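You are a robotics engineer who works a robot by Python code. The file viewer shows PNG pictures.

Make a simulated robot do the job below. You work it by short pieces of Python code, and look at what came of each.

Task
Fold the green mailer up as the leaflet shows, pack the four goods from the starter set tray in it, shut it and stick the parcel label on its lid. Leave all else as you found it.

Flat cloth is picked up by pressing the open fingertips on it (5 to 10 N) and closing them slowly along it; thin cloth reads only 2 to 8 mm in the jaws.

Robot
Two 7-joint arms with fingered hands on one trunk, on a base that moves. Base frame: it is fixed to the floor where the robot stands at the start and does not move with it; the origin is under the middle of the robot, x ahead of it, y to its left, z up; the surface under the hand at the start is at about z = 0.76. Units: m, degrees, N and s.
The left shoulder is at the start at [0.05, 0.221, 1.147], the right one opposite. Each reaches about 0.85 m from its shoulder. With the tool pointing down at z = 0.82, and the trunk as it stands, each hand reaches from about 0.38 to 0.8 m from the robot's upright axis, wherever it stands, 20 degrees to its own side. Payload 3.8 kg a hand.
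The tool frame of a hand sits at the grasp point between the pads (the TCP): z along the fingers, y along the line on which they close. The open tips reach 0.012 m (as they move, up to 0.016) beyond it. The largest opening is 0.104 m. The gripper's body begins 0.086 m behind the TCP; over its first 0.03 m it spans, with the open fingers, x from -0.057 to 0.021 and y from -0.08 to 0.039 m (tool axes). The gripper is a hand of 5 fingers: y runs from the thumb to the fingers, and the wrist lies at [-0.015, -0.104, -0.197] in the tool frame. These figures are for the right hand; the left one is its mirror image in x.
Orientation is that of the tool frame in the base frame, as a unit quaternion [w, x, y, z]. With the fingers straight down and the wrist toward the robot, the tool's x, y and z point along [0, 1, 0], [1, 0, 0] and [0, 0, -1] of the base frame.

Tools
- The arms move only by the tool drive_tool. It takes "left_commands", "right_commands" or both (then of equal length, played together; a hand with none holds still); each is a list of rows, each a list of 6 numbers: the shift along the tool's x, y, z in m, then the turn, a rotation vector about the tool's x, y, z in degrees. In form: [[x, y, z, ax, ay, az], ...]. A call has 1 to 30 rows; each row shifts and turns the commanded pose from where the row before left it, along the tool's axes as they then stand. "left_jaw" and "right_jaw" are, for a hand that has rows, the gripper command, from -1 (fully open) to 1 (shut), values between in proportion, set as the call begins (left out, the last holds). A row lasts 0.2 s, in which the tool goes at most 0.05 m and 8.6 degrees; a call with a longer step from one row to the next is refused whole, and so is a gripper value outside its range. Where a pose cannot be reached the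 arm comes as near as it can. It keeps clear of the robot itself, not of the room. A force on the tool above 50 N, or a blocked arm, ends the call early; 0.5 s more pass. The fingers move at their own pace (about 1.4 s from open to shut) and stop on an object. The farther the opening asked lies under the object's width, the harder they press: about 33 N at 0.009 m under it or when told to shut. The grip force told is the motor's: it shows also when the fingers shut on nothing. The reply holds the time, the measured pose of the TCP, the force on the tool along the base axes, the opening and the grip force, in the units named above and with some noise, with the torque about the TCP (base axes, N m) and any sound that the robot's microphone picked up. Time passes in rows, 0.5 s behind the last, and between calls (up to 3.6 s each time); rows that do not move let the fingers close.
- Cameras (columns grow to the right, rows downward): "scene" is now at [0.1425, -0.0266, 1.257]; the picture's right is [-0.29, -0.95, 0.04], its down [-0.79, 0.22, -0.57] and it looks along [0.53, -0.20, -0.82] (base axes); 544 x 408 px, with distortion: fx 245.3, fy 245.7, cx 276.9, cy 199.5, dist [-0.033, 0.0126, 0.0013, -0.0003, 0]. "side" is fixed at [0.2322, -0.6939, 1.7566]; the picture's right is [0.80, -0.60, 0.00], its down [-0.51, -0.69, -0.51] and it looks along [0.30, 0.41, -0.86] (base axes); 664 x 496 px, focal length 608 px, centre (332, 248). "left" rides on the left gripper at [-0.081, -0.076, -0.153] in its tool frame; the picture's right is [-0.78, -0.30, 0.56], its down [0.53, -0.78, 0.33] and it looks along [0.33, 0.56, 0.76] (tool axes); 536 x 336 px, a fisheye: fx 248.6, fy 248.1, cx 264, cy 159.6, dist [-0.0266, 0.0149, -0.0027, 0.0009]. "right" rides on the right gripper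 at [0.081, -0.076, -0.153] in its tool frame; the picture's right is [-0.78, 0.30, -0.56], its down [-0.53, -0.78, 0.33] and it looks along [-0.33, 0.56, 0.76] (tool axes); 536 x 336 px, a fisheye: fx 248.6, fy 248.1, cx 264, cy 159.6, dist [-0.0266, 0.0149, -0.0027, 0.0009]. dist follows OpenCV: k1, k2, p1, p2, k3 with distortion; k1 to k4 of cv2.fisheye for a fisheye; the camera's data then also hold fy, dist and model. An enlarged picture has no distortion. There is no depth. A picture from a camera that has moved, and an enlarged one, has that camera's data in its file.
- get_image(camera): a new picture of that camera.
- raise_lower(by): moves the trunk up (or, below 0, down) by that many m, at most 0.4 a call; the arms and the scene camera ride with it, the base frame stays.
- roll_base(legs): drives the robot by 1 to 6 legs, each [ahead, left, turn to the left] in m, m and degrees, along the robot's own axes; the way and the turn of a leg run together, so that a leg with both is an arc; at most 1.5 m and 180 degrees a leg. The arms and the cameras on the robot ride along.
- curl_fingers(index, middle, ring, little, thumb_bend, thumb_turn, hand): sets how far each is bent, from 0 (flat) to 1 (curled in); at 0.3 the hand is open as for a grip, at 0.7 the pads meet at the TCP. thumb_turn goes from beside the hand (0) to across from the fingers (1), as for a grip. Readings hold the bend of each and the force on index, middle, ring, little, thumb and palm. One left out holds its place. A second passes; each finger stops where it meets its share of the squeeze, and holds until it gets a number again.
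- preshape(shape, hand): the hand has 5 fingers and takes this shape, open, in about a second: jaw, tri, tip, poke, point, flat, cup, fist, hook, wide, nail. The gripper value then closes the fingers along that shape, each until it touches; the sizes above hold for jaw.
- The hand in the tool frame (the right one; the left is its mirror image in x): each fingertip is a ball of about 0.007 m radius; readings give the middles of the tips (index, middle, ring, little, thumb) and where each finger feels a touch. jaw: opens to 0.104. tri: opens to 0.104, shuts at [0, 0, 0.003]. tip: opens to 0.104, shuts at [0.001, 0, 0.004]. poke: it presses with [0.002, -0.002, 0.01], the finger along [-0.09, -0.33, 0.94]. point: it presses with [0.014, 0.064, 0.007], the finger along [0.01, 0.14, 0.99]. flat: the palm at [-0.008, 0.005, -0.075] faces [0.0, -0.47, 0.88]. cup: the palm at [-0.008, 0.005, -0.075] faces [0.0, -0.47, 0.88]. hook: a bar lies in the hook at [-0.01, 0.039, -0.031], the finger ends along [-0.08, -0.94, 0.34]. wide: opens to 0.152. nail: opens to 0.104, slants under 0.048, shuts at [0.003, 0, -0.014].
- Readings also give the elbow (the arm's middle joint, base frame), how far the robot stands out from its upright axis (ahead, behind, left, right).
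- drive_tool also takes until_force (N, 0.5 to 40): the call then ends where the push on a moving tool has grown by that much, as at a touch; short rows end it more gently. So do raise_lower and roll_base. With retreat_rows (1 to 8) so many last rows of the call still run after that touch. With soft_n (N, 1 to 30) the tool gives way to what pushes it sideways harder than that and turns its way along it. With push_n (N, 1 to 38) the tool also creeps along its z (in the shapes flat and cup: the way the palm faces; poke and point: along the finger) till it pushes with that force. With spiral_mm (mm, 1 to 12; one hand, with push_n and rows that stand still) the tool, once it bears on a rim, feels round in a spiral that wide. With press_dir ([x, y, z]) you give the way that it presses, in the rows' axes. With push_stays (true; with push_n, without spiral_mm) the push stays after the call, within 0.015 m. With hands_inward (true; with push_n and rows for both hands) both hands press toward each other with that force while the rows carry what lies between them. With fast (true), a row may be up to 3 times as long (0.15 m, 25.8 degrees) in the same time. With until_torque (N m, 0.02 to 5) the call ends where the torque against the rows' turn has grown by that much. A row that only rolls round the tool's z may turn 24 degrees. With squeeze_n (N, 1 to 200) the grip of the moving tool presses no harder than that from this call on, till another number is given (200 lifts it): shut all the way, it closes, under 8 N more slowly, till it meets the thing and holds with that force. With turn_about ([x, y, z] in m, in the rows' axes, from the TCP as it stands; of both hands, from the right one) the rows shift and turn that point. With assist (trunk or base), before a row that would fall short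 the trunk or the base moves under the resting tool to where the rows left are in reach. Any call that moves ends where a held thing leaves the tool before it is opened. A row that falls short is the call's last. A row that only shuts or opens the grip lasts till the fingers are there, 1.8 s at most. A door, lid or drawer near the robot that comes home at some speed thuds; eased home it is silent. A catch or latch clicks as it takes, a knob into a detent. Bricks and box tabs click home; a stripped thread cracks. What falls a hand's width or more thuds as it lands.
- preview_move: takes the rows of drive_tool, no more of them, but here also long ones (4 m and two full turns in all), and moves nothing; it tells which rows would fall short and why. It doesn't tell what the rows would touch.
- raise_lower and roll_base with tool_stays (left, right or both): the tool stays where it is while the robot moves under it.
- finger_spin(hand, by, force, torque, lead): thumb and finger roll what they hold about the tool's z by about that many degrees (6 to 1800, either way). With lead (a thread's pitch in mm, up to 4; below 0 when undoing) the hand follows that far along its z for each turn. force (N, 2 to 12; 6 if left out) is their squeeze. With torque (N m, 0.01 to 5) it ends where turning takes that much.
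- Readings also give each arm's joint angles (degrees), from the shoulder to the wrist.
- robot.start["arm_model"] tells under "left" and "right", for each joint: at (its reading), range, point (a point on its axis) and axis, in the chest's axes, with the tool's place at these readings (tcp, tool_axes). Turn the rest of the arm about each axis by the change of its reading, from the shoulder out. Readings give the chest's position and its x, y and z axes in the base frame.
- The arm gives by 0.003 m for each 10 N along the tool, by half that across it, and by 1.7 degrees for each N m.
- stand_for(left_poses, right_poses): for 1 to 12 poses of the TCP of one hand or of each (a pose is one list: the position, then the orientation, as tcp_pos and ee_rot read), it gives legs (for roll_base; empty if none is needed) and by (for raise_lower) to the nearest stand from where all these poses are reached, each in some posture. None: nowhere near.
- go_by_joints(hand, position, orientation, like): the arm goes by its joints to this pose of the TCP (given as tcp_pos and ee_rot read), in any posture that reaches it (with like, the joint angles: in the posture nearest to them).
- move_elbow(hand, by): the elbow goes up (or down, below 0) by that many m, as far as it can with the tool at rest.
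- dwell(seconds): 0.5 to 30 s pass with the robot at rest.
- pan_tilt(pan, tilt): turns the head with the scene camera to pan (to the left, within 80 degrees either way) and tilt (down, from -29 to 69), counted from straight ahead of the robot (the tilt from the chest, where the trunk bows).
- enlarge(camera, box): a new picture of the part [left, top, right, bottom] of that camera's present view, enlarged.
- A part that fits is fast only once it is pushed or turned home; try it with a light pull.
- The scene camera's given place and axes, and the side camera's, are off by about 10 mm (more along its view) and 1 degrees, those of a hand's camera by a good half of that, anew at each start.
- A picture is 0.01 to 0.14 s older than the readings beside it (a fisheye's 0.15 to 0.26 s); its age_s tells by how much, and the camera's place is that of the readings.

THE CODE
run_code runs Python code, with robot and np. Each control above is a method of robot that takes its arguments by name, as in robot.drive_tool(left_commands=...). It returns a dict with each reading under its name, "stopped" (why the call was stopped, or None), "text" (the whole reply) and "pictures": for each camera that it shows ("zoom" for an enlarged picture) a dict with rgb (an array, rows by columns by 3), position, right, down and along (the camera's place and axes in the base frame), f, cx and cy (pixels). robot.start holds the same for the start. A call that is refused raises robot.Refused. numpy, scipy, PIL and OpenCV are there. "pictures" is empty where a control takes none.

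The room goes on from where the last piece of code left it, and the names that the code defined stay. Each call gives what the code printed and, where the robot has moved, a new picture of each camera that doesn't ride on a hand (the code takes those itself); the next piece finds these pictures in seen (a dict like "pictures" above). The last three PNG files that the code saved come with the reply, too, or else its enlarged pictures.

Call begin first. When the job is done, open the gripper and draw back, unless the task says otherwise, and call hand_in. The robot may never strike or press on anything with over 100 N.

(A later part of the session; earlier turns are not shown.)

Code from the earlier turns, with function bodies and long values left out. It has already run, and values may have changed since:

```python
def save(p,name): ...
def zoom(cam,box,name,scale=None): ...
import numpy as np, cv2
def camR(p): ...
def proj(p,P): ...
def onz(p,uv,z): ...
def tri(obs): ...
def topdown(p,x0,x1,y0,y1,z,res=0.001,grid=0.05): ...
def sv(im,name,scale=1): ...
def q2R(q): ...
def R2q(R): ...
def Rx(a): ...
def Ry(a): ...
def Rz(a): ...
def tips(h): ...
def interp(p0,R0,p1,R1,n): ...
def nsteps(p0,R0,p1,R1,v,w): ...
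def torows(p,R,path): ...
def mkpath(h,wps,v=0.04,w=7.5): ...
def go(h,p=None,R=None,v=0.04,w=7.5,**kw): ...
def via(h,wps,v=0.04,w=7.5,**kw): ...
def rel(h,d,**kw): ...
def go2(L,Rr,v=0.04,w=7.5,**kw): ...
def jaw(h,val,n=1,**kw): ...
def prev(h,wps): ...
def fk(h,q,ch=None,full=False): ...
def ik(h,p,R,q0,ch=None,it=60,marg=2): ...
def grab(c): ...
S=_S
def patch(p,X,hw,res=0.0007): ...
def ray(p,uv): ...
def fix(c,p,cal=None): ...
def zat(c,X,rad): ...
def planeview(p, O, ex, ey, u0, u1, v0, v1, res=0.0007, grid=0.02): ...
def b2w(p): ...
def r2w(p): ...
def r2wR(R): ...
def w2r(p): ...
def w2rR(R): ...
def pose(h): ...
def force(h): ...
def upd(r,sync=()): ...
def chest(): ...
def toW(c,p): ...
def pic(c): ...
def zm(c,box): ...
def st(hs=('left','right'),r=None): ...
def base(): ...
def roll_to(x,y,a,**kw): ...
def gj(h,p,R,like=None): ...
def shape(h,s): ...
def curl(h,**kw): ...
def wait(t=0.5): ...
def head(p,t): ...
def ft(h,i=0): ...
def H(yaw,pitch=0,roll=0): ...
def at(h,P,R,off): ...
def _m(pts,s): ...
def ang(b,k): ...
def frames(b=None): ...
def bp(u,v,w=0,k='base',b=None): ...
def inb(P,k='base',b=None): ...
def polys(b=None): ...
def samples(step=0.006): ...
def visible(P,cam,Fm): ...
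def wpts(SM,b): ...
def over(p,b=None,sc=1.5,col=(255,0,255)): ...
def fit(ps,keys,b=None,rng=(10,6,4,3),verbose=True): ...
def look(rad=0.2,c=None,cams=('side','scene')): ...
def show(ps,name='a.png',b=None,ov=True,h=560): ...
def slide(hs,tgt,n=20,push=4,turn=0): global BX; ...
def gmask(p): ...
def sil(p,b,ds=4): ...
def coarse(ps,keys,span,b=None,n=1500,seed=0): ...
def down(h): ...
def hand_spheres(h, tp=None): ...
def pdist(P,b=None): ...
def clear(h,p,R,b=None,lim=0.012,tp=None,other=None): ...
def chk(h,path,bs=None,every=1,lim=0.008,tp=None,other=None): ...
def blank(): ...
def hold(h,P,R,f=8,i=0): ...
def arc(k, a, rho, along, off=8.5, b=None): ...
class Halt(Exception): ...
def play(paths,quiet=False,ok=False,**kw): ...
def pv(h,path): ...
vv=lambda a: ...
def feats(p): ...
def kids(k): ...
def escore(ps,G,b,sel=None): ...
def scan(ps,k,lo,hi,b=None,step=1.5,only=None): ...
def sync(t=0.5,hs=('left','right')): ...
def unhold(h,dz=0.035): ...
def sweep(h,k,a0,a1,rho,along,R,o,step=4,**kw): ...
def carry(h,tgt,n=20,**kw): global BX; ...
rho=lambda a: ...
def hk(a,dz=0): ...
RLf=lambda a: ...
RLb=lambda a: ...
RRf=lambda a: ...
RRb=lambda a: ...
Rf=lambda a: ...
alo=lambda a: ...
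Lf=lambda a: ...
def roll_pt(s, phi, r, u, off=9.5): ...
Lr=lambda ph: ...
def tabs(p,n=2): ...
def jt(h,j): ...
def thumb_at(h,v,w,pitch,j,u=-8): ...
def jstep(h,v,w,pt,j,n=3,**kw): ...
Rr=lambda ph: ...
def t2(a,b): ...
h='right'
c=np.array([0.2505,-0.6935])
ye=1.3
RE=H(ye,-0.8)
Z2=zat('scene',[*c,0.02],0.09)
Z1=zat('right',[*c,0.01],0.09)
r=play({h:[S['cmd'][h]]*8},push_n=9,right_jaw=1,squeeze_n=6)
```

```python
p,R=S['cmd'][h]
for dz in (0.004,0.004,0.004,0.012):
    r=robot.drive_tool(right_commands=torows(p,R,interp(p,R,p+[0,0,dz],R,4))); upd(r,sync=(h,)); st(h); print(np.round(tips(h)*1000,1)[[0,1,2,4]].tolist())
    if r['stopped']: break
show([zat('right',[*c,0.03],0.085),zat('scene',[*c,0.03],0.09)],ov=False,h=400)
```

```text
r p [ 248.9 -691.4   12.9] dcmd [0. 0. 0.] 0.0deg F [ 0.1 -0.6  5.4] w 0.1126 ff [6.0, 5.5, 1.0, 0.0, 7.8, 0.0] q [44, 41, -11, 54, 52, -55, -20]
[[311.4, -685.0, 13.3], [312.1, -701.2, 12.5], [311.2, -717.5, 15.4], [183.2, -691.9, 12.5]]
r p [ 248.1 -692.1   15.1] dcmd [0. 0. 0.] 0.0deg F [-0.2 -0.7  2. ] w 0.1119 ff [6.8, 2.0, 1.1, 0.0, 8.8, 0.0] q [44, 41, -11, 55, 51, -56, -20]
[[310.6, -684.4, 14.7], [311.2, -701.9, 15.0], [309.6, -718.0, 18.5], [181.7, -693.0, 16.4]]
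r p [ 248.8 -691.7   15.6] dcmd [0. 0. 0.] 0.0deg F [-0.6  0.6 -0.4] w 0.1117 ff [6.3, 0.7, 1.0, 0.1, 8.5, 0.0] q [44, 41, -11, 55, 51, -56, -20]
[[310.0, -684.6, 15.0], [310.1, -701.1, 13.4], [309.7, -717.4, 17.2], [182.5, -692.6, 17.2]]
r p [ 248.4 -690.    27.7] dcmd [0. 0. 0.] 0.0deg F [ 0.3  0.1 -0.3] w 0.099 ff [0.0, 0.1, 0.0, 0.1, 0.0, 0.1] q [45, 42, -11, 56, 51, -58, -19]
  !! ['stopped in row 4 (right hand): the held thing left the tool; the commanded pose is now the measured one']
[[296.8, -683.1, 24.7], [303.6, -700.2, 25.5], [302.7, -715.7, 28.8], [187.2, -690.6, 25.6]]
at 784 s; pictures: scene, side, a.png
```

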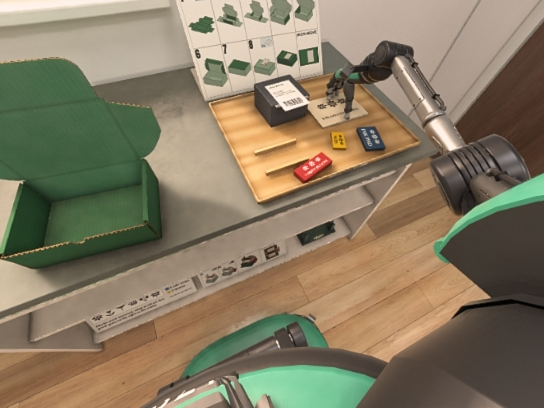

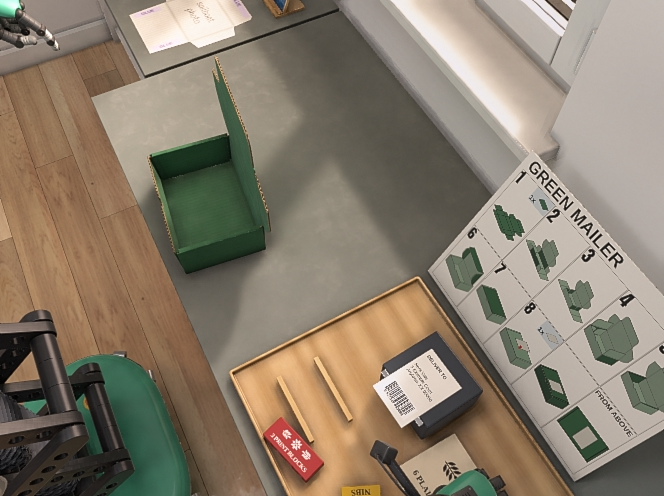

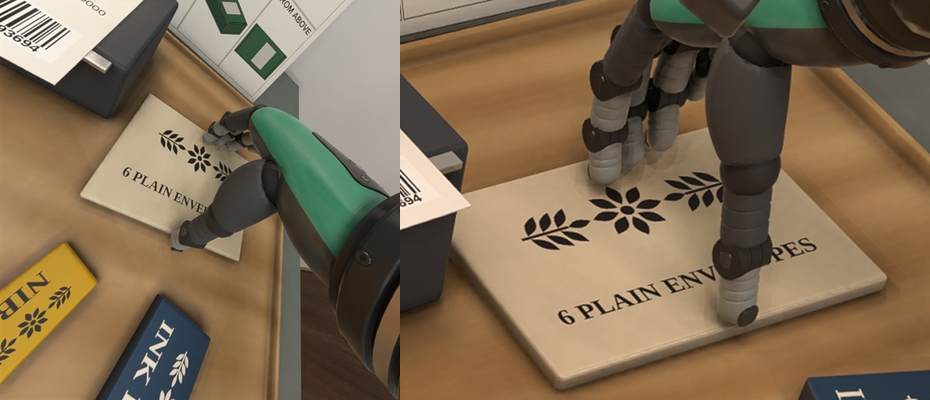

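```python
jaw(h,-0.8,n=3,quiet=True); go(h,[c[0],c[1],0.05],RE,quiet=True); sync(0.5,(h,))
def find_env(c0,z=0.0115,cam='right'):
    Z=zat(cam,[*c0,z],0.1); res=0.0005; x1=c0[0]+0.11; y1=c0[1]+0.13
    im=topdown(Z,c0[0]-0.11,x1,c0[1]-0.13,y1,z,res=res,grid=0); hsv=cv2.cvtColor(im,cv2.COLOR_RGB2HSV)
    m=((hsv[...,1]<95)&(hsv[...,2]>115)).astype(np.uint8); m=cv2.morphologyEx(m,cv2.MORPH_OPEN,np.ones((5,5)))
    cs=max(cv2.findContours(m,cv2.RETR_EXTERNAL,cv2.CHAIN_APPROX_NONE)[0],key=cv2.contourArea); rc=cv2.minAreaRect(cs); bx=cv2.boxPoints(rc)
    cv2.polylines(im,[bx.astype(np.int32)],True,(255,0,255),1); W=np.c_[x1-bx[:,1]*res,y1-bx[:,0]*res]
    e=np.roll(W,-1,0)-W; L=np.linalg.norm(e,axis=1); d=e[np.argmin(L)]; d=d*np.sign(d[0])
    print('env',W.mean(0),np.round(L[:2]*1000,1),np.degrees(np.arctan2(d[1],d[0]))); return W.mean(0),np.degrees(np.arctan2(d[1],d[0])),im
c,ye,im=find_env(c); sv(im,'a.png')
for f,t in ((0.2,0.3),(0.2,0.35),(0.16,0.4),(0.16,0.25),(0.1,0.1),(0.1,0.0)):
    curl(h,index=f,middle=f+0.03,ring=f,little=0.1,thumb_bend=t,thumb_turn=1.0); print(f,t,np.round(np.array(S['r']['right_fingertips'])*1000,1).tolist())
```

```text
env [ 0.2524 -0.6918] [169.  121.1] 1.2921595727329682
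0.2 0.3 [[7.6, 68.6, -3.9], [-11.2, 73.9, -2.6], [-29.0, 73.4, -6.7], [-49.8, 72.3, -31.1], [5.6, -61.3, 1.0]]
0.2 0.35 [[6.5, 62.7, -1.0], [-10.5, 66.4, 1.6], [-29.2, 70.5, -5.3], [-49.8, 72.5, -31.2], [-1.4, -61.0, 1.2]]
0.16 0.4 [[7.3, 71.9, -3.6], [-10.7, 74.1, 0.9], [-29.0, 77.2, -8.0], [-49.8, 72.5, -31.2], [-1.4, -63.3, -0.2]]
0.16 0.25 [[8.0, 75.8, -5.6], [-10.6, 77.8, -0.4], [-29.0, 77.2, -8.0], [-49.8, 72.5, -31.2], [0.8, -63.2, 0.3]]
0.1 0.1 [[9.1, 80.0, -8.9], [-11.0, 86.5, -4.2], [-31.7, 86.5, -12.8], [-49.8, 72.5, -31.2], [2.4, -71.7, -3.2]]
0.1 0.0 [[10.2, 83.9, -11.6], [-11.1, 88.2, -3.3], [-31.7, 86.5, -12.8], [-49.8, 72.5, -31.2], [2.6, -73.4, -3.4]]
at 796 s; pictures: scene, side, a.png
```

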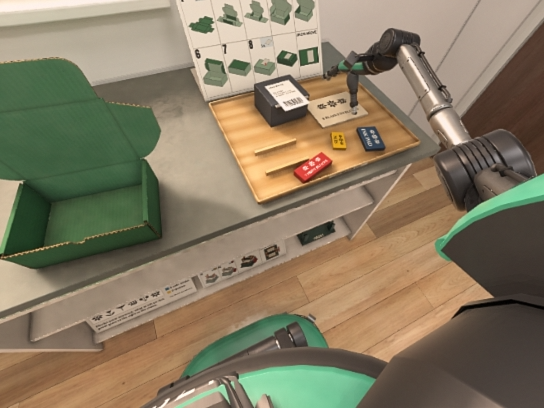

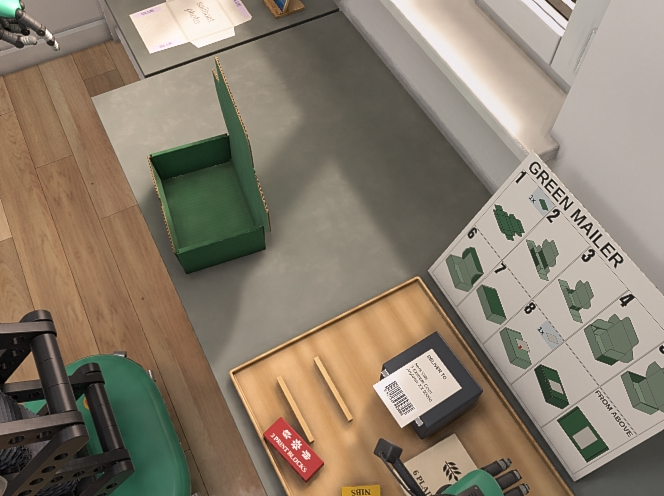

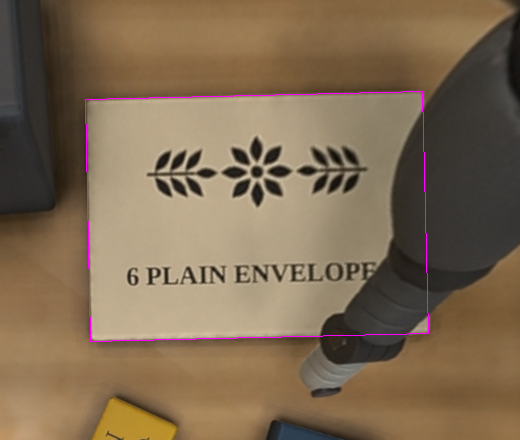

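```python
go(h,[c[0]-0.04,c[1],0.06],RE,quiet=True)
shape(h,'point'); sync(0.5,(h,)); oR=ft(h); RP=H(0,-8)
def probe(P,R,i=0,dz=0.012):
    go(h,*at(h,np.array(P)+[0,0,0.007+dz],R,ft(h,i)),quiet=True); wait(0.3+0.2)
    r=go(h,S['cmd'][h][0]-[0,0,dz+0.01],v=0.002,until_force=2.0,quiet=True); wait(0.5); return tips(h)[i]
a=probe([0.255,-0.80,0.0045],RP); print('floor',a,S['r'].get('right_touch')[0],ft(h)); rel(h,[0,0,0.03],quiet=True)
a=probe([c[0],c[1],0.012],RP); print('top',a,S['r'].get('right_touch')[0],ft(h))
r=play({h:[S['cmd'][h]]*4},push_n=4)
r=play({h:mkpath(h,[(S['cmd'][h][0]+[0,-0.02,0],None)],v=0.003)},push_n=4); print(force(h))
unhold(h,0.04)
Z=zat('scene',[0.2,-0.63,0.01],0.04); c2,ye,im=find_env(c); sv(np.hstack([Z['rgb'][:408],im[:408]]),'a.png')
```

```text
r p [ 195.5 -812.1    4.6] dcmd [-0.5 -0.1  8.2] 0.2deg F [ 0.2 -0.3  0.9] w 0.0959 ff [0.0, 0.1, 0.0, 0.1, 0.1, 0.1] q [40, 47, 2, 42, 68, -50, -46]
  !! ["stopped in row 9 (right hand): the force on the tool changed by as much as was asked; the commanded pose now lies on the row's line, as far along as the tool got"]
Traceback (most recent call last):
  File "code90", line 7, in <module>
    a=probe([0.255,-0.80,0.0045],RP); print('floor',a,S['r'].get('right_touch')[0],ft(h)); rel(h,[0,0,0.03],quiet=True)
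                                                      ~~~~~~~~~~~~~~~~~~~~~~~~~^^^
TypeError: 'NoneType' object is not subscriptable
at 804 s; pictures: scene, side
```

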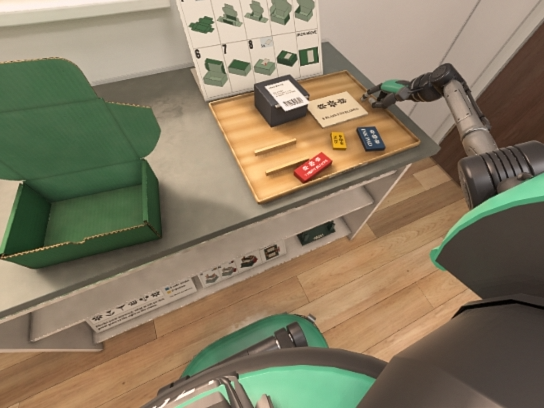

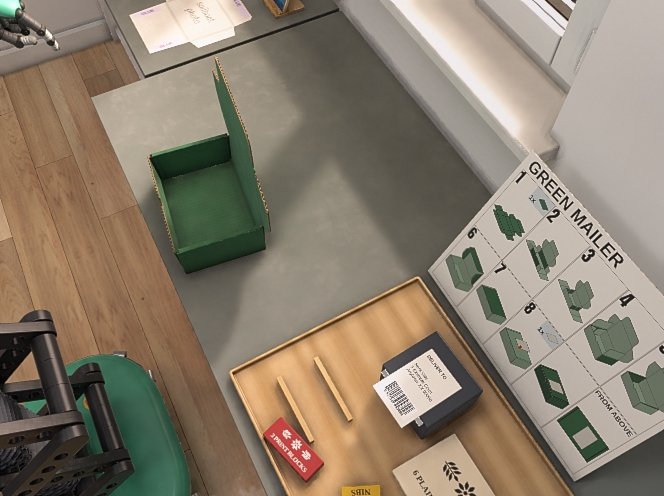

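```python
r=play({h:[S['cmd'][h]]*6},push_n=3); print('floor',tips(h)[0],r.get('right_touch'),ft(h)); unhold(h,0.035)
go(h,*at(h,[c[0],c[1],0.04],RP,oR),quiet=True); go(h,*at(h,[c[0],c[1],0.022],RP,oR),v=0.01,quiet=True)
r=play({h:[S['cmd'][h]]*8},push_n=3); print('top',tips(h)[0],r.get('right_touch'),ft(h))
r=play({h:mkpath(h,[(S['cmd'][h][0]+[0,-0.02,0],None)],v=0.003)},push_n=4); print(force(h))
unhold(h,0.04)
Z=zat('scene',[0.2,-0.63,0.01],0.04); c2,ye,im=find_env(c); sv(np.hstack([Z['rgb'][:408],im[:408]]),'a.png')
```

```text
r p [ 196.9 -811.1    3.1] dcmd [0. 0. 0.] 0.0deg F [-1.1  0.3  1. ] w 0.0 ff [2.2, 0.0, 0.1, 0.2, 0.1, 0.0] q [40, 46, 2, 41, 68, -50, -47]
floor [ 0.2593 -0.7987  0.0124] [[0.013, 0.0615, 0.0049], None, None, None, None] [0.0125 0.0631 0.    ]
r p [ 196.3 -704.4   10.9] dcmd [0. 0. 0.] 0.0deg F [-0.6  0.2  2.9] w 0.0 ff [2.4, 0.0, 0.0, 0.1, 0.1, 0.1] q [21, 46, 2, 74, 56, -49, -16]
top [ 0.2587 -0.6906  0.0201] [[0.0143, 0.0631, 0.0049], None, None, None, None] [ 0.0138  0.0631 -0.0003]
r p [ 197.7 -722.    10.4] dcmd [0. 0. 0.] 0.0deg F [0.  0.6 5.1] w 0.0 ff [3.6, 0.0, 0.1, 0.0, 0.0, 0.0] q [24, 46, 2, 70, 59, -49, -21]
[0.0007 0.6083 5.1   ]
env [ 0.2536 -0.7081] [169.1 122.7] 1.324517256478736
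at 815 s; pictures: scene, side, a.png
```

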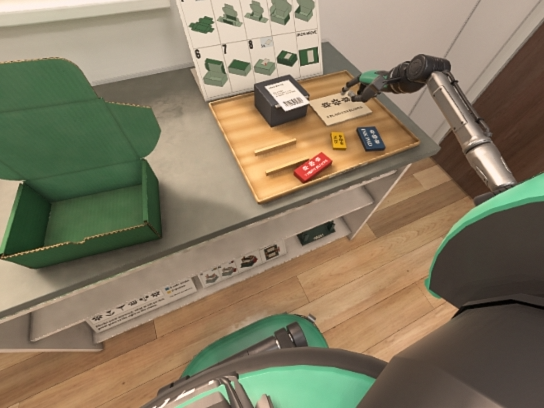

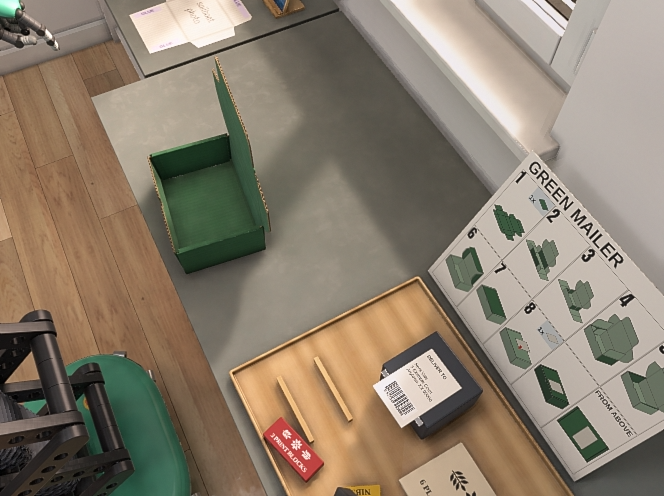

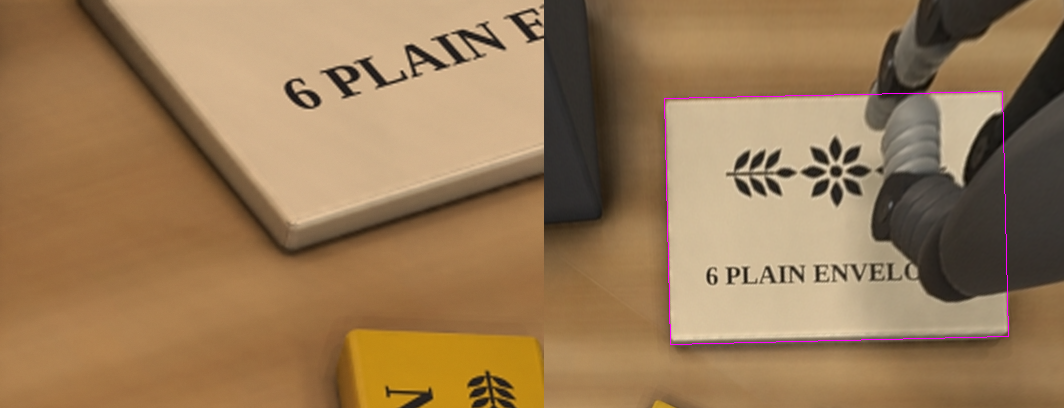

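```python
go(h,[c2[0],c2[1],0.06],RE,quiet=True); shape(h,'wide'); jaw(h,-0.72,n=3,quiet=True); sync(0.5,(h,))
c=np.array([0.2525,-0.7081]); RE=H(1.3,-0.5)
go(h,[c[0],c[1]+0.002,0.016],RE,v=0.01)
jaw(h,-0.6,n=2,quiet=True)
def rep(): 
    T=tips(h); p,R=pose(h); to=S['r'].get(h+'_touch') or [None]*5
    print(np.round(T[[0,1,2,4]]*1000,1).tolist(),'touch-centre',[None if t is None else np.round((R@np.array(t)+p-T[i])*1000,1).tolist() for i,t in enumerate(to[:5])])
play({h:[S['cmd'][h]]*4},push_n=3); rep()
play({h:[S['cmd'][h]]*6},push_n=4,right_jaw=1,squeeze_n=3); rep()
play({h:[S['cmd'][h]]*5},push_n=12); rep()
play({h:[S['cmd'][h]]*4},push_n=12,right_jaw=1,squeeze_n=7); rep()
blank()
```

```text
r p [ 250.7 -706.8   17.1] dcmd [-1.8 -0.7  1.1] 0.2deg F [-0.4  0.2 -0.7] w 0.1302 ff [0.1, 0.0, 0.1, 0.1, 0.1, 0.1] q [48, 41, -11, 49, 52, -56, -24]
r p [ 252.2 -707.4   11.3] dcmd [0. 0. 0.] 0.0deg F [ 1.2 -0.8  1.5] w 0.1222 ff [0.0, 1.2, 0.0, 0.0, 0.0, 0.1] q [48, 40, -11, 48, 52, -55, -24]
[[318.5, -699.9, 16.1], [320.8, -716.9, 13.2], [321.9, -733.2, 17.0], [184.2, -708.5, 14.5]] touch-centre [None, [3.2, 1.9, -8.2], None, None, None]
r p [ 253.  -706.4   14.3] dcmd [0. 0. 0.] 0.0deg F [1.7 0.6 4.9] w 0.1129 ff [5.9, 3.0, 0.2, 0.0, 5.4, 0.0] q [47, 40, -10, 49, 52, -55, -25]
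[[315.7, -699.4, 14.9], [315.6, -715.8, 13.6], [315.9, -732.2, 18.2], [188.1, -707.6, 14.3]] touch-centre [[-5.1, 0.1, -1.2], [-2.9, 0.6, -1.7], None, None, [5.2, 0.0, 0.6]]
r p [ 252.1 -707.3   14.1] dcmd [0. 0. 0.] 0.0deg F [-0.8  0.4 11.5] w 0.1095 ff [5.0, 5.4, 0.3, 0.1, 6.1, 0.0] q [47, 40, -10, 48, 52, -54, -25]
[[314.9, -700.4, 14.9], [316.6, -717.5, 13.3], [315.0, -733.2, 18.2], [187.8, -709.3, 12.7]] touch-centre [[-4.6, 0.5, -1.0], [-0.9, 2.9, -4.4], None, None, [4.9, 0.3, 0.7]]
r p [ 251.8 -707.5   14.1] dcmd [0. 0. 0.] 0.0deg F [-1.9  0.4 12.6] w 0.1096 ff [7.5, 6.6, 0.2, 0.0, 12.0, 0.1] q [47, 40, -10, 49, 53, -54, -25]
[[314.6, -700.5, 15.0], [316.3, -717.5, 13.4], [314.7, -733.3, 18.3], [188.2, -708.6, 13.9]] touch-centre [[-5.2, 0.1, -0.7], [-0.1, 2.8, -4.1], None, None, [4.4, 0.3, -0.4]]
at 827 s; pictures: scene, side, a.png
```

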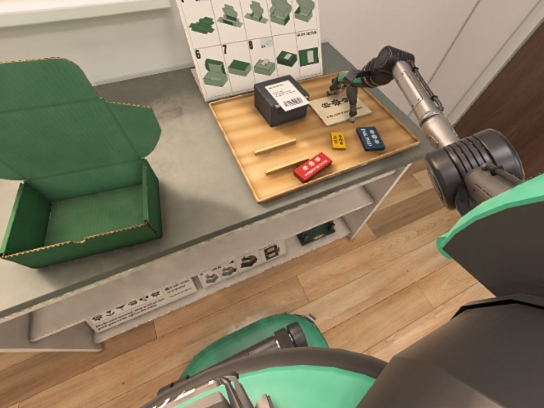

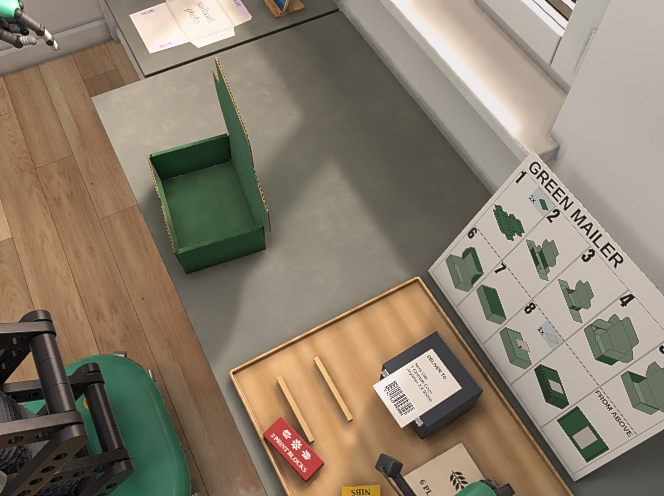

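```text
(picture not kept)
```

```python
p,R=S['cmd'][h]
play({h:[(p,R)]*2},push_n=12,right_jaw=1,squeeze_n=3,quiet=True)
p,R=S['cmd'][h]
play({h:interp(p,R,p,Rx(-6)@R,4)+[(p,Rx(-6)@R)]*4},push_n=14); rep()
play({h:[S['cmd'][h]]*2},push_n=12,right_jaw=1,squeeze_n=5); rep()
ims=[]
for dz in (0.010,0.006,0.008):
    p,R=S['cmd'][h]
    r=robot.drive_tool(right_commands=torows(p,R,interp(p,R,p+[0,0,dz],R,3))); upd(r,sync=(h,)); st(h); rep()
    ims.append(zat('scene',[0.23,-0.69,0.025],0.06)['rgb'])
    if r['stopped']: break
sv(np.hstack([i[:400] for i in ims]),'a.png',0.8)
```

```text
r p [ 253.4 -707.3   12.7] dcmd [0. 0. 0.] 0.0deg F [ 2.1  1.  13.5] w 0.1129 ff [6.0, 6.3, 0.1, 0.0, 8.3, 0.0] q [45, 41, -12, 54, 47, -53, -20]
[[315.8, -701.7, 12.9], [316.4, -717.2, 13.5], [316.3, -732.5, 19.7], [187.0, -708.8, 12.8]] touch-centre [[-5.8, 1.2, 0.5], [1.4, 2.1, -6.1], None, None, [1.8, 2.0, -3.5]]
r p [ 253.1 -707.5   13. ] dcmd [0. 0. 0.] 0.0deg F [-1.2  0.7 13.8] w 0.1115 ff [6.8, 7.3, 0.1, 0.0, 8.7, 0.1] q [45, 41, -13, 54, 47, -53, -20]
[[316.0, -700.2, 13.5], [316.1, -717.3, 13.6], [316.0, -732.7, 19.9], [187.7, -709.5, 13.8]] touch-centre [[-4.8, 0.6, 1.2], [1.7, 3.9, -5.6], None, None, [3.7, 2.2, -1.7]]
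r p [ 252.2 -706.6   14.5] dcmd [0. 0. 0.] 0.0deg F [-0.8  0.8  2.2] w 0.1103 ff [5.6, 3.3, 0.0, 0.0, 8.0, 0.0] q [45, 41, -13, 55, 46, -54, -20]
[[315.1, -699.4, 14.6], [316.2, -716.5, 14.2], [315.1, -731.9, 21.0], [187.0, -707.2, 14.1]] touch-centre [[-5.1, -0.0, -0.3], [-5.3, -0.2, -1.1], None, None, [6.5, 0.0, 1.0]]
r p [ 251.7 -706.6   19.8] dcmd [0. 0. 0.] 0.0deg F [ 0.  -0.2  0.6] w 0.1072 ff [4.2, 3.3, 0.0, 0.1, 7.7, 0.1] q [45, 42, -13, 55, 46, -55, -19]
[[313.3, -699.7, 18.6], [314.3, -716.4, 18.8], [314.8, -731.7, 25.2], [185.6, -708.3, 19.8]] touch-centre [[-4.7, 0.7, -1.3], [-5.1, 0.1, -0.5], None, None, [6.3, 0.6, 1.2]]
r p [ 252.2 -707.3   27.1] dcmd [0. 0. 0.] 0.0deg F [-1.2 -0.8  0. ] w 0.1097 ff [4.2, 3.8, 0.0, 0.0, 8.5, 0.1] q [46, 42, -13, 56, 46, -56, -19]
[[313.9, -700.4, 25.9], [315.8, -717.0, 25.2], [315.3, -732.4, 32.5], [187.8, -708.1, 27.9]] touch-centre [[-4.3, 0.2, -3.4], [-5.4, -0.3, 0.6], None, None, [5.0, 0.0, 0.0]]
at 833 s; pictures: scene, side, a.png
```

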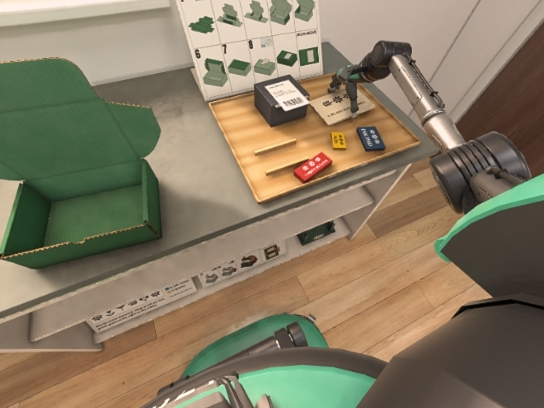

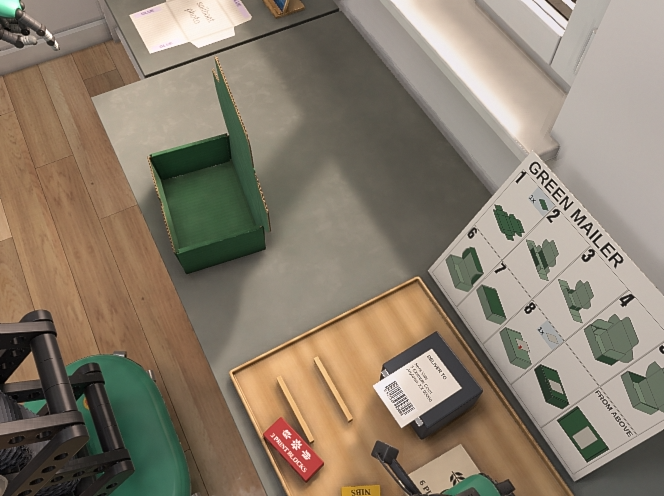

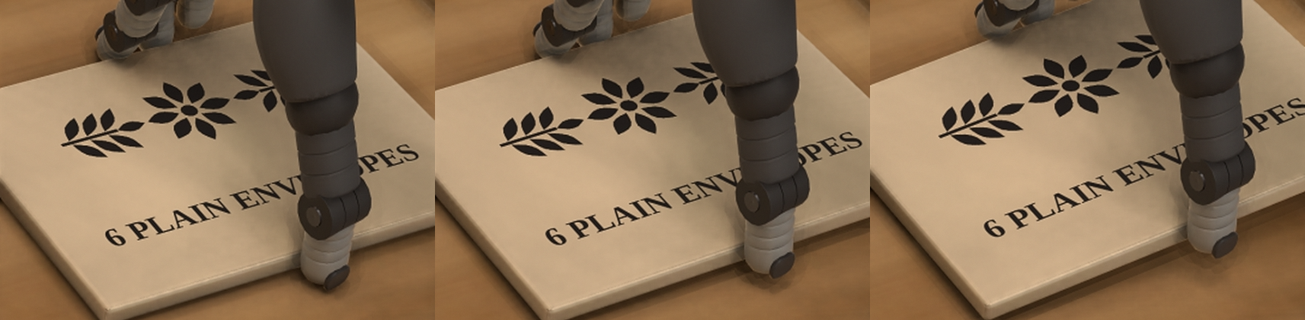

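```python
p,R=S['cmd'][h]
try:
    via(h,[([p[0],p[1],0.05],None),([0.125,p[1],0.05],None)],v=0.015); rep()
    via(h,[([0.125,-0.45,0.05],None),([0.14,-0.425,0.045],None)],v=0.025); rep()
except Halt: pass
show([zat('scene',[0.14,-0.45,0.03],0.11),zat('side',[0.14,-0.45,0.03],0.11)],ov=False,h=420)
```

```text
r p [ 250.6 -708.5   50.4] dcmd [125.6  -1.2   0.4] 0.2deg F [0.2 0.3 0. ] w 0.0995 ff [0.0, 0.1, 0.1, 0.0, 0.0, 0.1] q [46, 44, -12, 59, 46, -59, -17]
  !! ['stopped in row 4 (right hand): the held thing left the tool; the commanded pose is now the measured one']
at 835 s; pictures: scene, side, a.png
```

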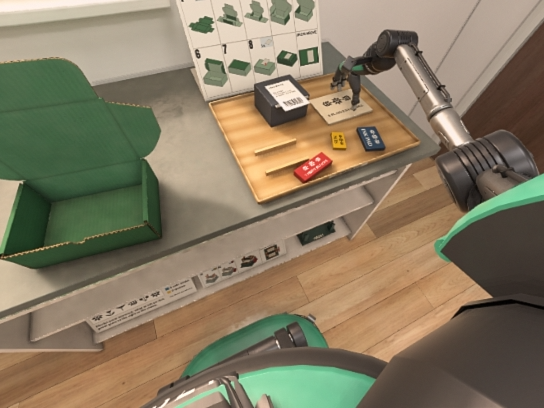

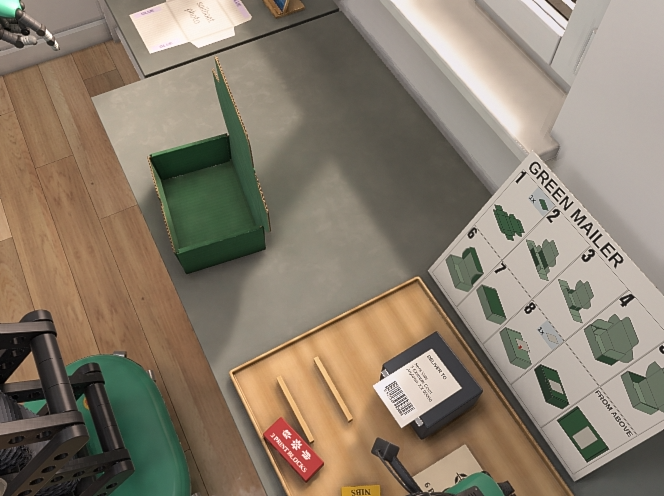

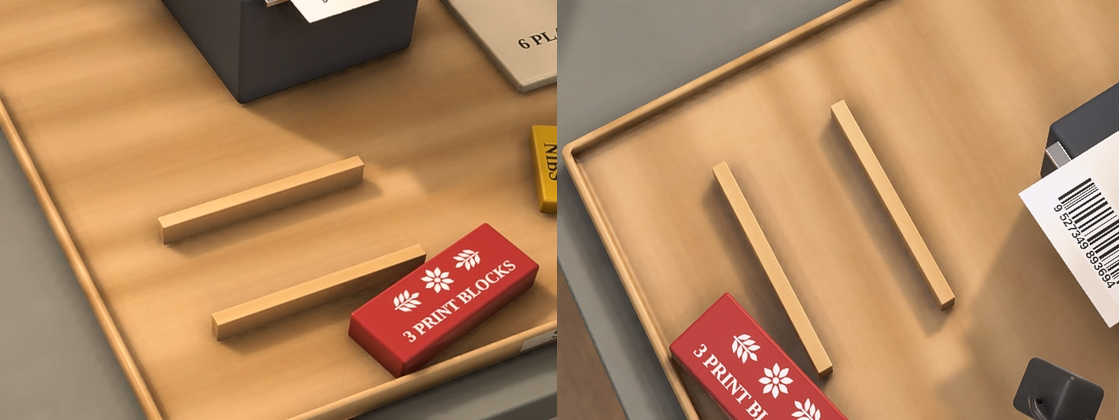

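```python
jaw(h,-0.72,n=3,quiet=True); go(h,[0.2525,-0.715,0.05],H(1.3,-0.5),quiet=True); sync(0.5,(h,))
c,ye,im=find_env(np.array([0.2525,-0.71]),z=0.014); sv(im,'a.png',0.7)
RE=Rz(ye)@Rx(-6)@H(0,-0.5)
go(h,[c[0],c[1]+0.001,0.017],RE,v=0.01,quiet=True)
jaw(h,-0.6,n=2,quiet=True)
play({h:[S['cmd'][h]]*4},push_n=4,quiet=True); rep()
play({h:[S['cmd'][h]]*6},push_n=6,right_jaw=1,squeeze_n=3,quiet=True); rep()
play({h:[S['cmd'][h]]*5},push_n=14,quiet=True); rep()
play({h:[S['cmd'][h]]*2},push_n=12,right_jaw=1,squeeze_n=4); rep()
p,R=S['cmd'][h]
path=interp(p,R,p+[0,0,0.029],R,4); p1=p+[0,0,0.029]; p2=np.array([0.115,-0.685,p1[2]]); path+=interp(p1,R,p2,R,5)
path+=interp(p2,R,p2-[0,0,0.004],R,1)
r=robot.drive_tool(right_commands=torows(p,R,path)); upd(r,sync=(h,)); st(h); rep()
show([zat('scene',[0.13,-0.68,0.03],0.11),zat('right',[0.12,-0.66,0.03],0.09)],'b.png',ov=False,h=420)
```

```text
env [ 0.2581 -0.7138] [167.2 119.4] 2.4026145166131996
[[324.5, -704.8, 14.0], [326.0, -721.3, 15.1], [326.7, -736.5, 20.5], [189.8, -715.9, 13.8]] touch-centre [None, None, None, None, None]
[[322.3, -705.7, 14.8], [324.0, -722.5, 14.7], [320.8, -738.1, 19.3], [193.8, -716.8, 13.6]] touch-centre [[-4.9, 0.4, -1.0], [2.5, 2.1, -6.6], [-1.8, -0.4, -4.9], None, [5.0, 0.4, 0.4]]
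[[323.0, -704.0, 14.0], [324.8, -720.9, 13.9], [321.5, -736.4, 18.5], [194.5, -715.3, 11.9]] touch-centre [[-6.0, -0.4, -0.1], [2.6, 2.3, -6.4], [-1.9, -0.9, -4.1], None, [2.1, 0.9, -2.0]]
r p [ 259.1 -712.7   12.6] dcmd [0. 0. 0.] 0.0deg F [-0.7  1.4 12.8] w 0.1121 ff [2.5, 6.3, 1.8, 0.1, 8.7, 0.0] q [48, 40, -13, 49, 47, -52, -24]
[[322.8, -704.1, 14.0], [324.6, -720.9, 13.9], [321.3, -736.4, 18.4], [194.3, -715.4, 12.1]] touch-centre [[-6.4, -0.0, 0.1], [1.5, 1.8, -6.9], [-3.6, -1.0, -4.7], None, [0.4, 0.7, -2.0]]
r p [ 114.3 -685.1   30.8] dcmd [0. 0. 0.] 0.0deg F [-0.3 -0.4 -0.3] w 0.1114 ff [2.2, 3.0, 0.7, 0.0, 5.8, 0.1] q [0, 55, 10, 97, 51, -57, -3]
[[178.2, -677.0, 31.2], [178.5, -694.1, 29.7], [175.9, -710.0, 34.5], [49.6, -687.3, 31.2]] touch-centre [[-5.0, -0.6, -1.7], [-5.5, 0.3, -1.4], [-2.8, -1.1, -5.4], None, [5.7, 0.2, 1.0]]
at 849 s; pictures: scene, side, a.png, b.png
```

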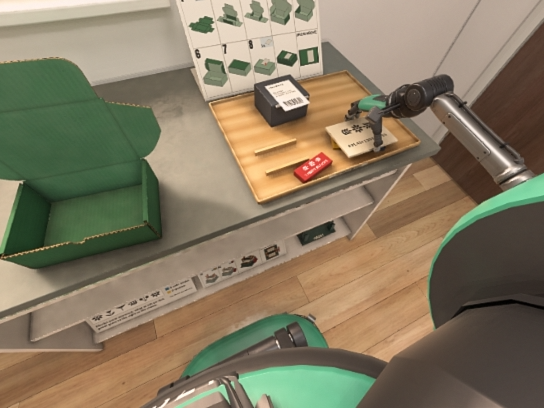

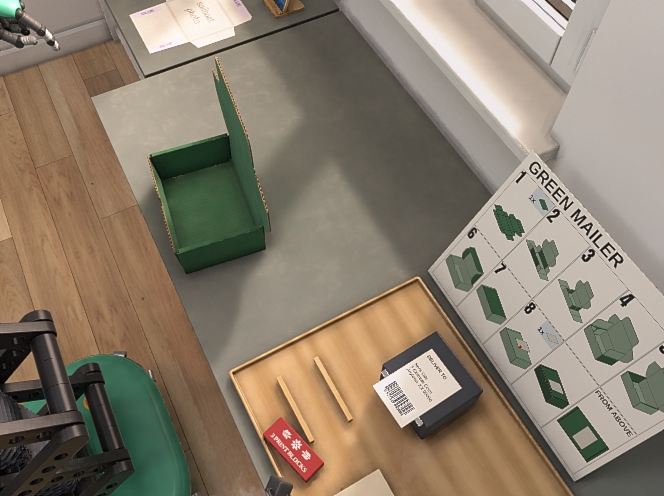

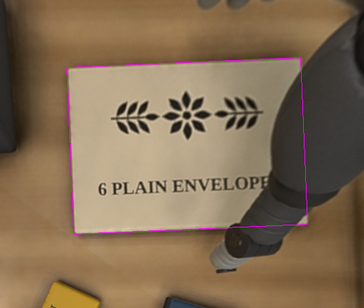

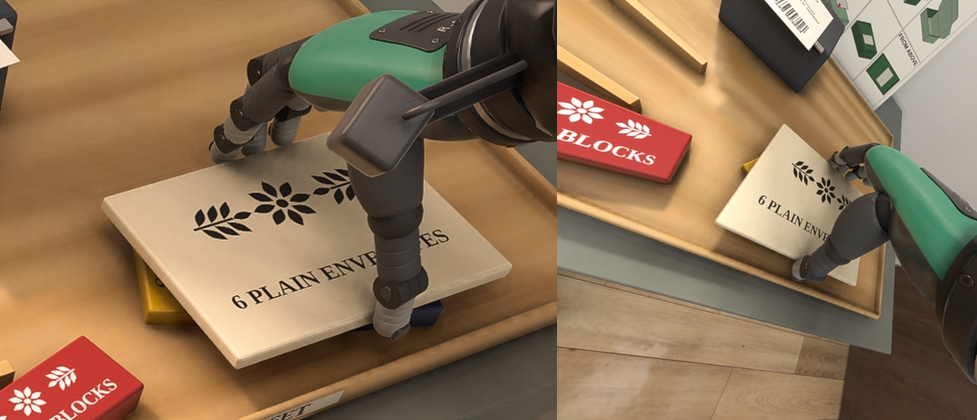

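```python
r=go(h,S['cmd'][h][0]-[0,0,0.005],v=0.002,ok=True); rep()
jaw(h,-0.72,n=3,quiet=True); rel(h,[0,0,0.03],quiet=True); go(h,[0.115,-0.70,0.075],H(2,0),quiet=True); sync(0.5,(h,))
T1=zat('scene',[0.115,-0.685,0.025],0.085); T2=zat('right',[0.115,-0.685,0.025],0.085)
sv(T1,'a.png',1.5); sv(T2,'b.png',1.2); print(T1['rgb'].shape,T2['rgb'].shape)
```

```text
r p [ 114.6 -685.4   26.7] dcmd [ 0.2 -0.3  0.9] 0.1deg F [-0.1  0.5  2.2] w 0.1115 ff [2.5, 2.9, 1.9, 0.1, 6.2, 0.0] q [0, 55, 10, 97, 50, -56, -3]
[[178.4, -677.3, 27.2], [178.8, -694.4, 25.7], [176.2, -710.2, 30.6], [49.8, -687.6, 27.0]] touch-centre [[-5.8, -0.5, -1.7], [-5.9, -0.4, -0.0], [-2.3, 0.2, -4.2], None, [5.9, 0.9, 1.2]]
(410, 544, 3) (536, 536, 3)
at 854 s; pictures: scene, side, a.png, b.png
```

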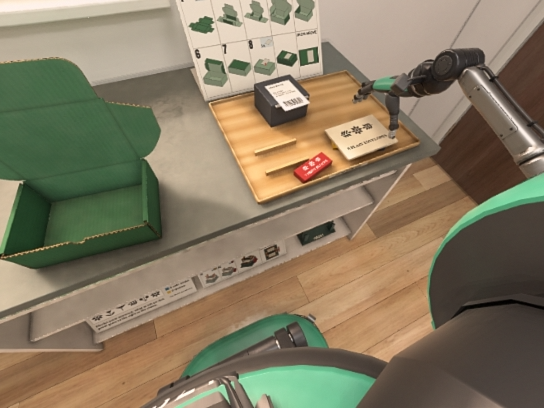

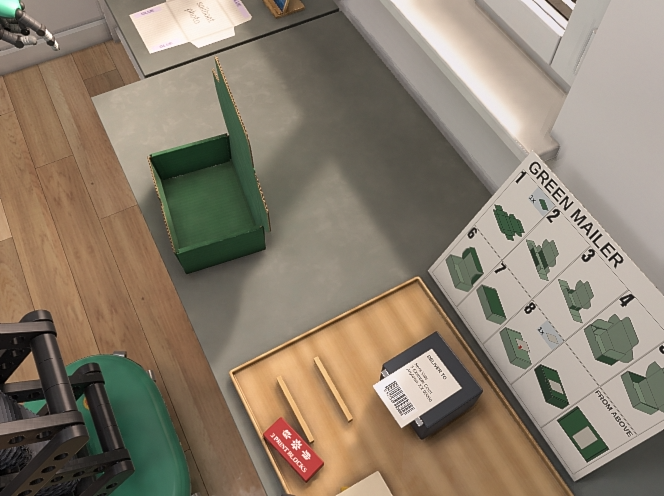

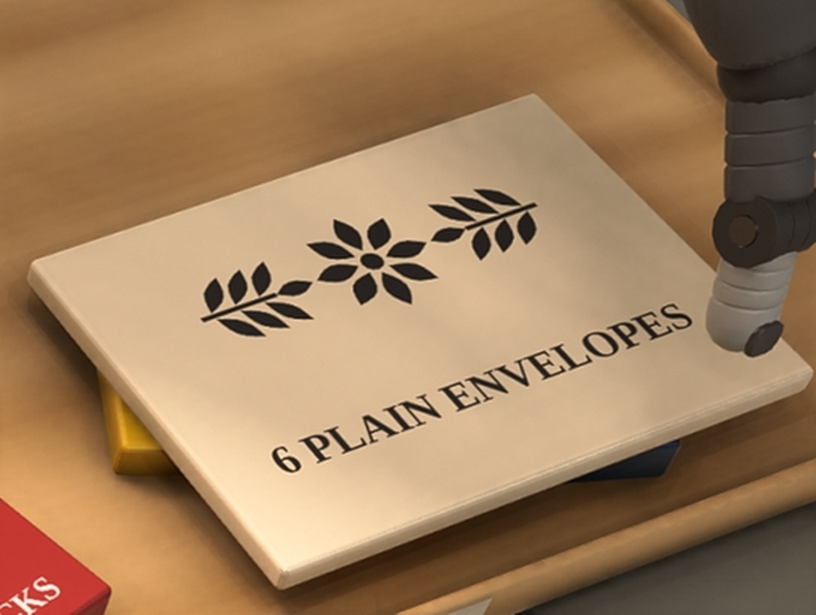

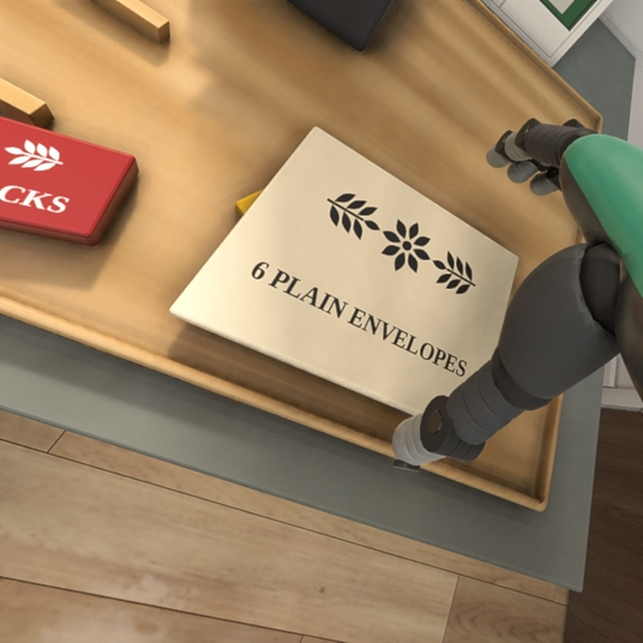

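```python
for a,b_ in [((31,262),(316,127)),((533,95),(519,257)),((283,572),(171,310))]:
    X,e=tri([(T1,(np.array(a)+0.5)/1.5-0.5),(T2,(np.array(b_)+0.5)/1.2-0.5)]); print(X*1000,e*1000)
c,ye,im=find_env(np.array([0.115,-0.686]),z=0.027)
RE=Rz(ye)@Rx(-2)@H(0,-0.5)
go(h,[c[0],c[1]+0.003,0.0232],RE,v=0.01); jaw(h,-0.6,n=2,quiet=True); wait(0.5); rep()
jaw(h,1,n=6,squeeze_n=6); rep()
rel(h,[0,0,0.008],v=0.003); rep()
for i in range(3): wait(2.5); rep()
show([zat('scene',[0.115,-0.685,0.03],0.085)],ov=False,h=400)
```

```text
[ 169.9974 -603.2376   22.6915] [0.4922 0.4922]
[ 180.3517 -774.8686   19.2253] [0.4721 0.4721]
[  52.7384 -605.8884   23.6734] [0.1524 0.1524]
env [ 0.113  -0.6871] [168.  121.1] 1.2825332088883197
r p [ 113.4 -682.9   23.9] dcmd [0.3 1.3 0.7] 0.3deg F [0.2 0.1 1. ] w 0.1306 ff [0.0, 0.0, 0.0, 0.0, 0.0, 0.0] q [1, 54, 11, 95, 55, -57, -5]
[[181.1, -675.1, 26.3], [181.5, -692.2, 25.8], [183.3, -708.3, 29.5], [45.0, -684.4, 26.4]] touch-centre [None, None, None, None, None]
r p [ 112.9 -682.6   23.6] dcmd [-0.1  1.5  0.4] 0.5deg F [-0.1  0.4  3.1] w 0.111 ff [5.8, 2.7, 2.5, 0.0, 11.5, 0.0] q [1, 54, 11, 95, 55, -57, -5]
[[176.6, -675.2, 23.2], [176.2, -692.5, 22.8], [176.5, -708.7, 25.4], [48.3, -683.2, 24.4]] touch-centre [[-5.7, -0.5, 3.4], [-4.9, 0.5, -0.6], [-5.4, -0.7, 1.6], None, [5.3, 0.2, 3.3]]
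r p [ 112.5 -682.9   30.4] dcmd [-0.5  1.3 -0.8] 0.3deg F [-0.4  0.2  0.5] w 0.1121 ff [5.4, 2.5, 2.2, 0.0, 10.3, 0.0] q [0, 54, 12, 96, 56, -57, -4]
[[175.5, -676.0, 29.5], [175.8, -692.7, 29.7], [176.1, -708.9, 32.4], [47.4, -684.0, 31.2]] touch-centre [[-5.4, 1.1, 3.7], [-5.1, 0.4, -1.4], [-4.9, -0.7, 0.8], None, [5.8, 0.5, 2.8]]
[[175.4, -675.6, 29.9], [174.8, -691.5, 29.9], [175.1, -708.3, 32.8], [46.3, -685.0, 30.6]] touch-centre [[-5.7, 1.2, 2.1], [-5.0, -1.1, -1.0], [-5.6, -1.3, 1.3], None, [6.2, 0.2, 2.0]]
[[175.4, -675.6, 29.9], [174.8, -691.5, 29.9], [175.1, -708.3, 32.8], [46.3, -685.0, 30.6]] touch-centre [[-6.2, 0.2, 3.3], [-4.5, -1.5, -0.8], [-5.3, -0.6, 1.8], None, [5.9, 1.6, 2.8]]
[[175.4, -675.6, 29.9], [174.8, -691.5, 29.9], [175.1, -708.3, 32.8], [46.3, -685.0, 30.6]] touch-centre [[-6.5, -0.3, 2.1], [-4.9, -1.3, -0.2], [-4.8, -0.1, 1.3], None, [7.0, 2.3, 3.6]]
at 867 s; pictures: scene, side, a.png
```

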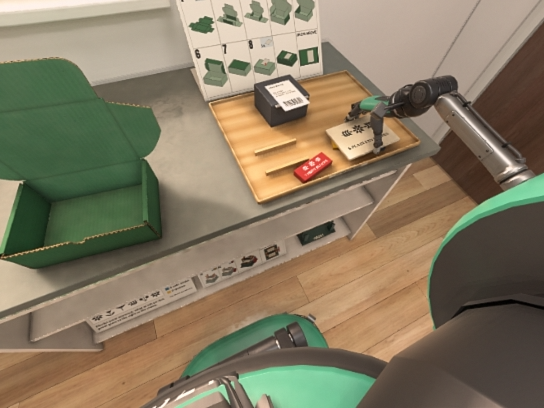

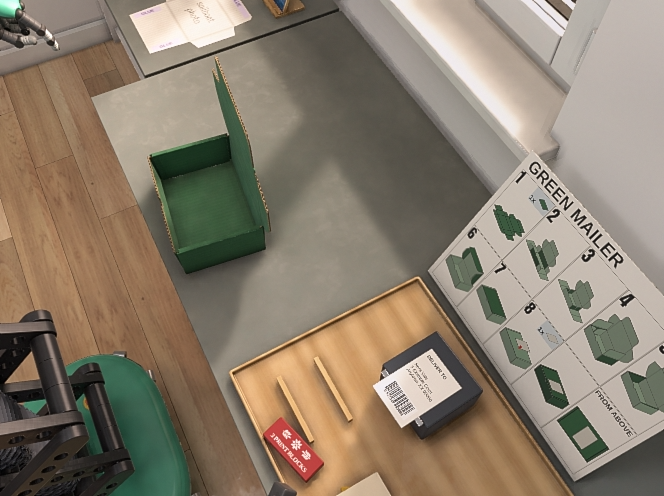

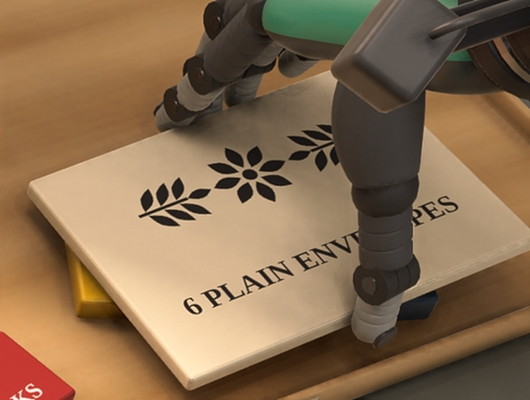

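```python
via(h,[([0.112,-0.684,0.07],None),([0.085,-0.62,0.125],None),([0.075,-0.25,0.125],None)],v=0.03); rep()
head(10,52)
ps=look(0.19,bp(10,0,80)); BX=fit(ps,['x','y','th','B','F','lid'],rng=(6,4,3))
RE=Rz(BX['th'])@Rx(-2)@H(0,-8)
P=bp(-1,3,125)
via(h,[([0.085,P[1],0.128],RE),(P,RE)],v=0.025); wait(0.5); rep(); print(inb(tips(h)))
ps=look(0.13,bp(0,0,90)); show(ps,ov=False,h=450)
```

```text
r p [  75.5 -247.5  124. ] dcmd [ 0.5  2.5 -1. ] 0.3deg F [ 0.  -0.7 -0.9] w 0.1099 ff [5.6, 2.3, 1.8, 0.1, 9.8, 0.0] q [38, 22, -45, 125, 10, -104, 49]
[[138.4, -240.2, 123.8], [138.1, -256.7, 122.0], [138.1, -272.9, 126.5], [8.8, -248.0, 124.3]] touch-centre [[-5.1, 0.4, 1.3], [-5.2, -1.4, 0.7], [-4.9, -0.2, 0.8], None, [7.4, -0.1, 2.8]]
fit {'x': 0.1201, 'y': -0.0216, 'th': -7.1, 'B': 86.6, 'F': 87.7, 'lid': 1.9} med 0.65
r p [121.  -16.  126.6] dcmd [1.5 2.4 0.1] 0.3deg F [ 0.5  0.6 -0.4] w 0.1106 ff [5.9, 2.2, 1.9, 0.0, 10.0, 0.0] q [70, -12, -76, 78, 12, -99, 80]
[[182.9, -16.7, 134.7], [181.3, -34.0, 133.2], [178.6, -51.2, 137.2], [55.4, -6.9, 118.4]] touch-centre [[-4.9, 0.7, 1.2], [-4.7, 0.4, -1.4], [-5.0, 0.2, 0.7], None, [6.1, -0.5, 3.3]]
[[ 61.7  12.6 133.2]
 [ 62.2  -4.8 131.7]
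 [ 61.7 -22.2 135.7]
 [ 50.9 -35.9 152. ]
 [-66.1   6.5 116.9]]
at 876 s; pictures: scene, side, a.png
```

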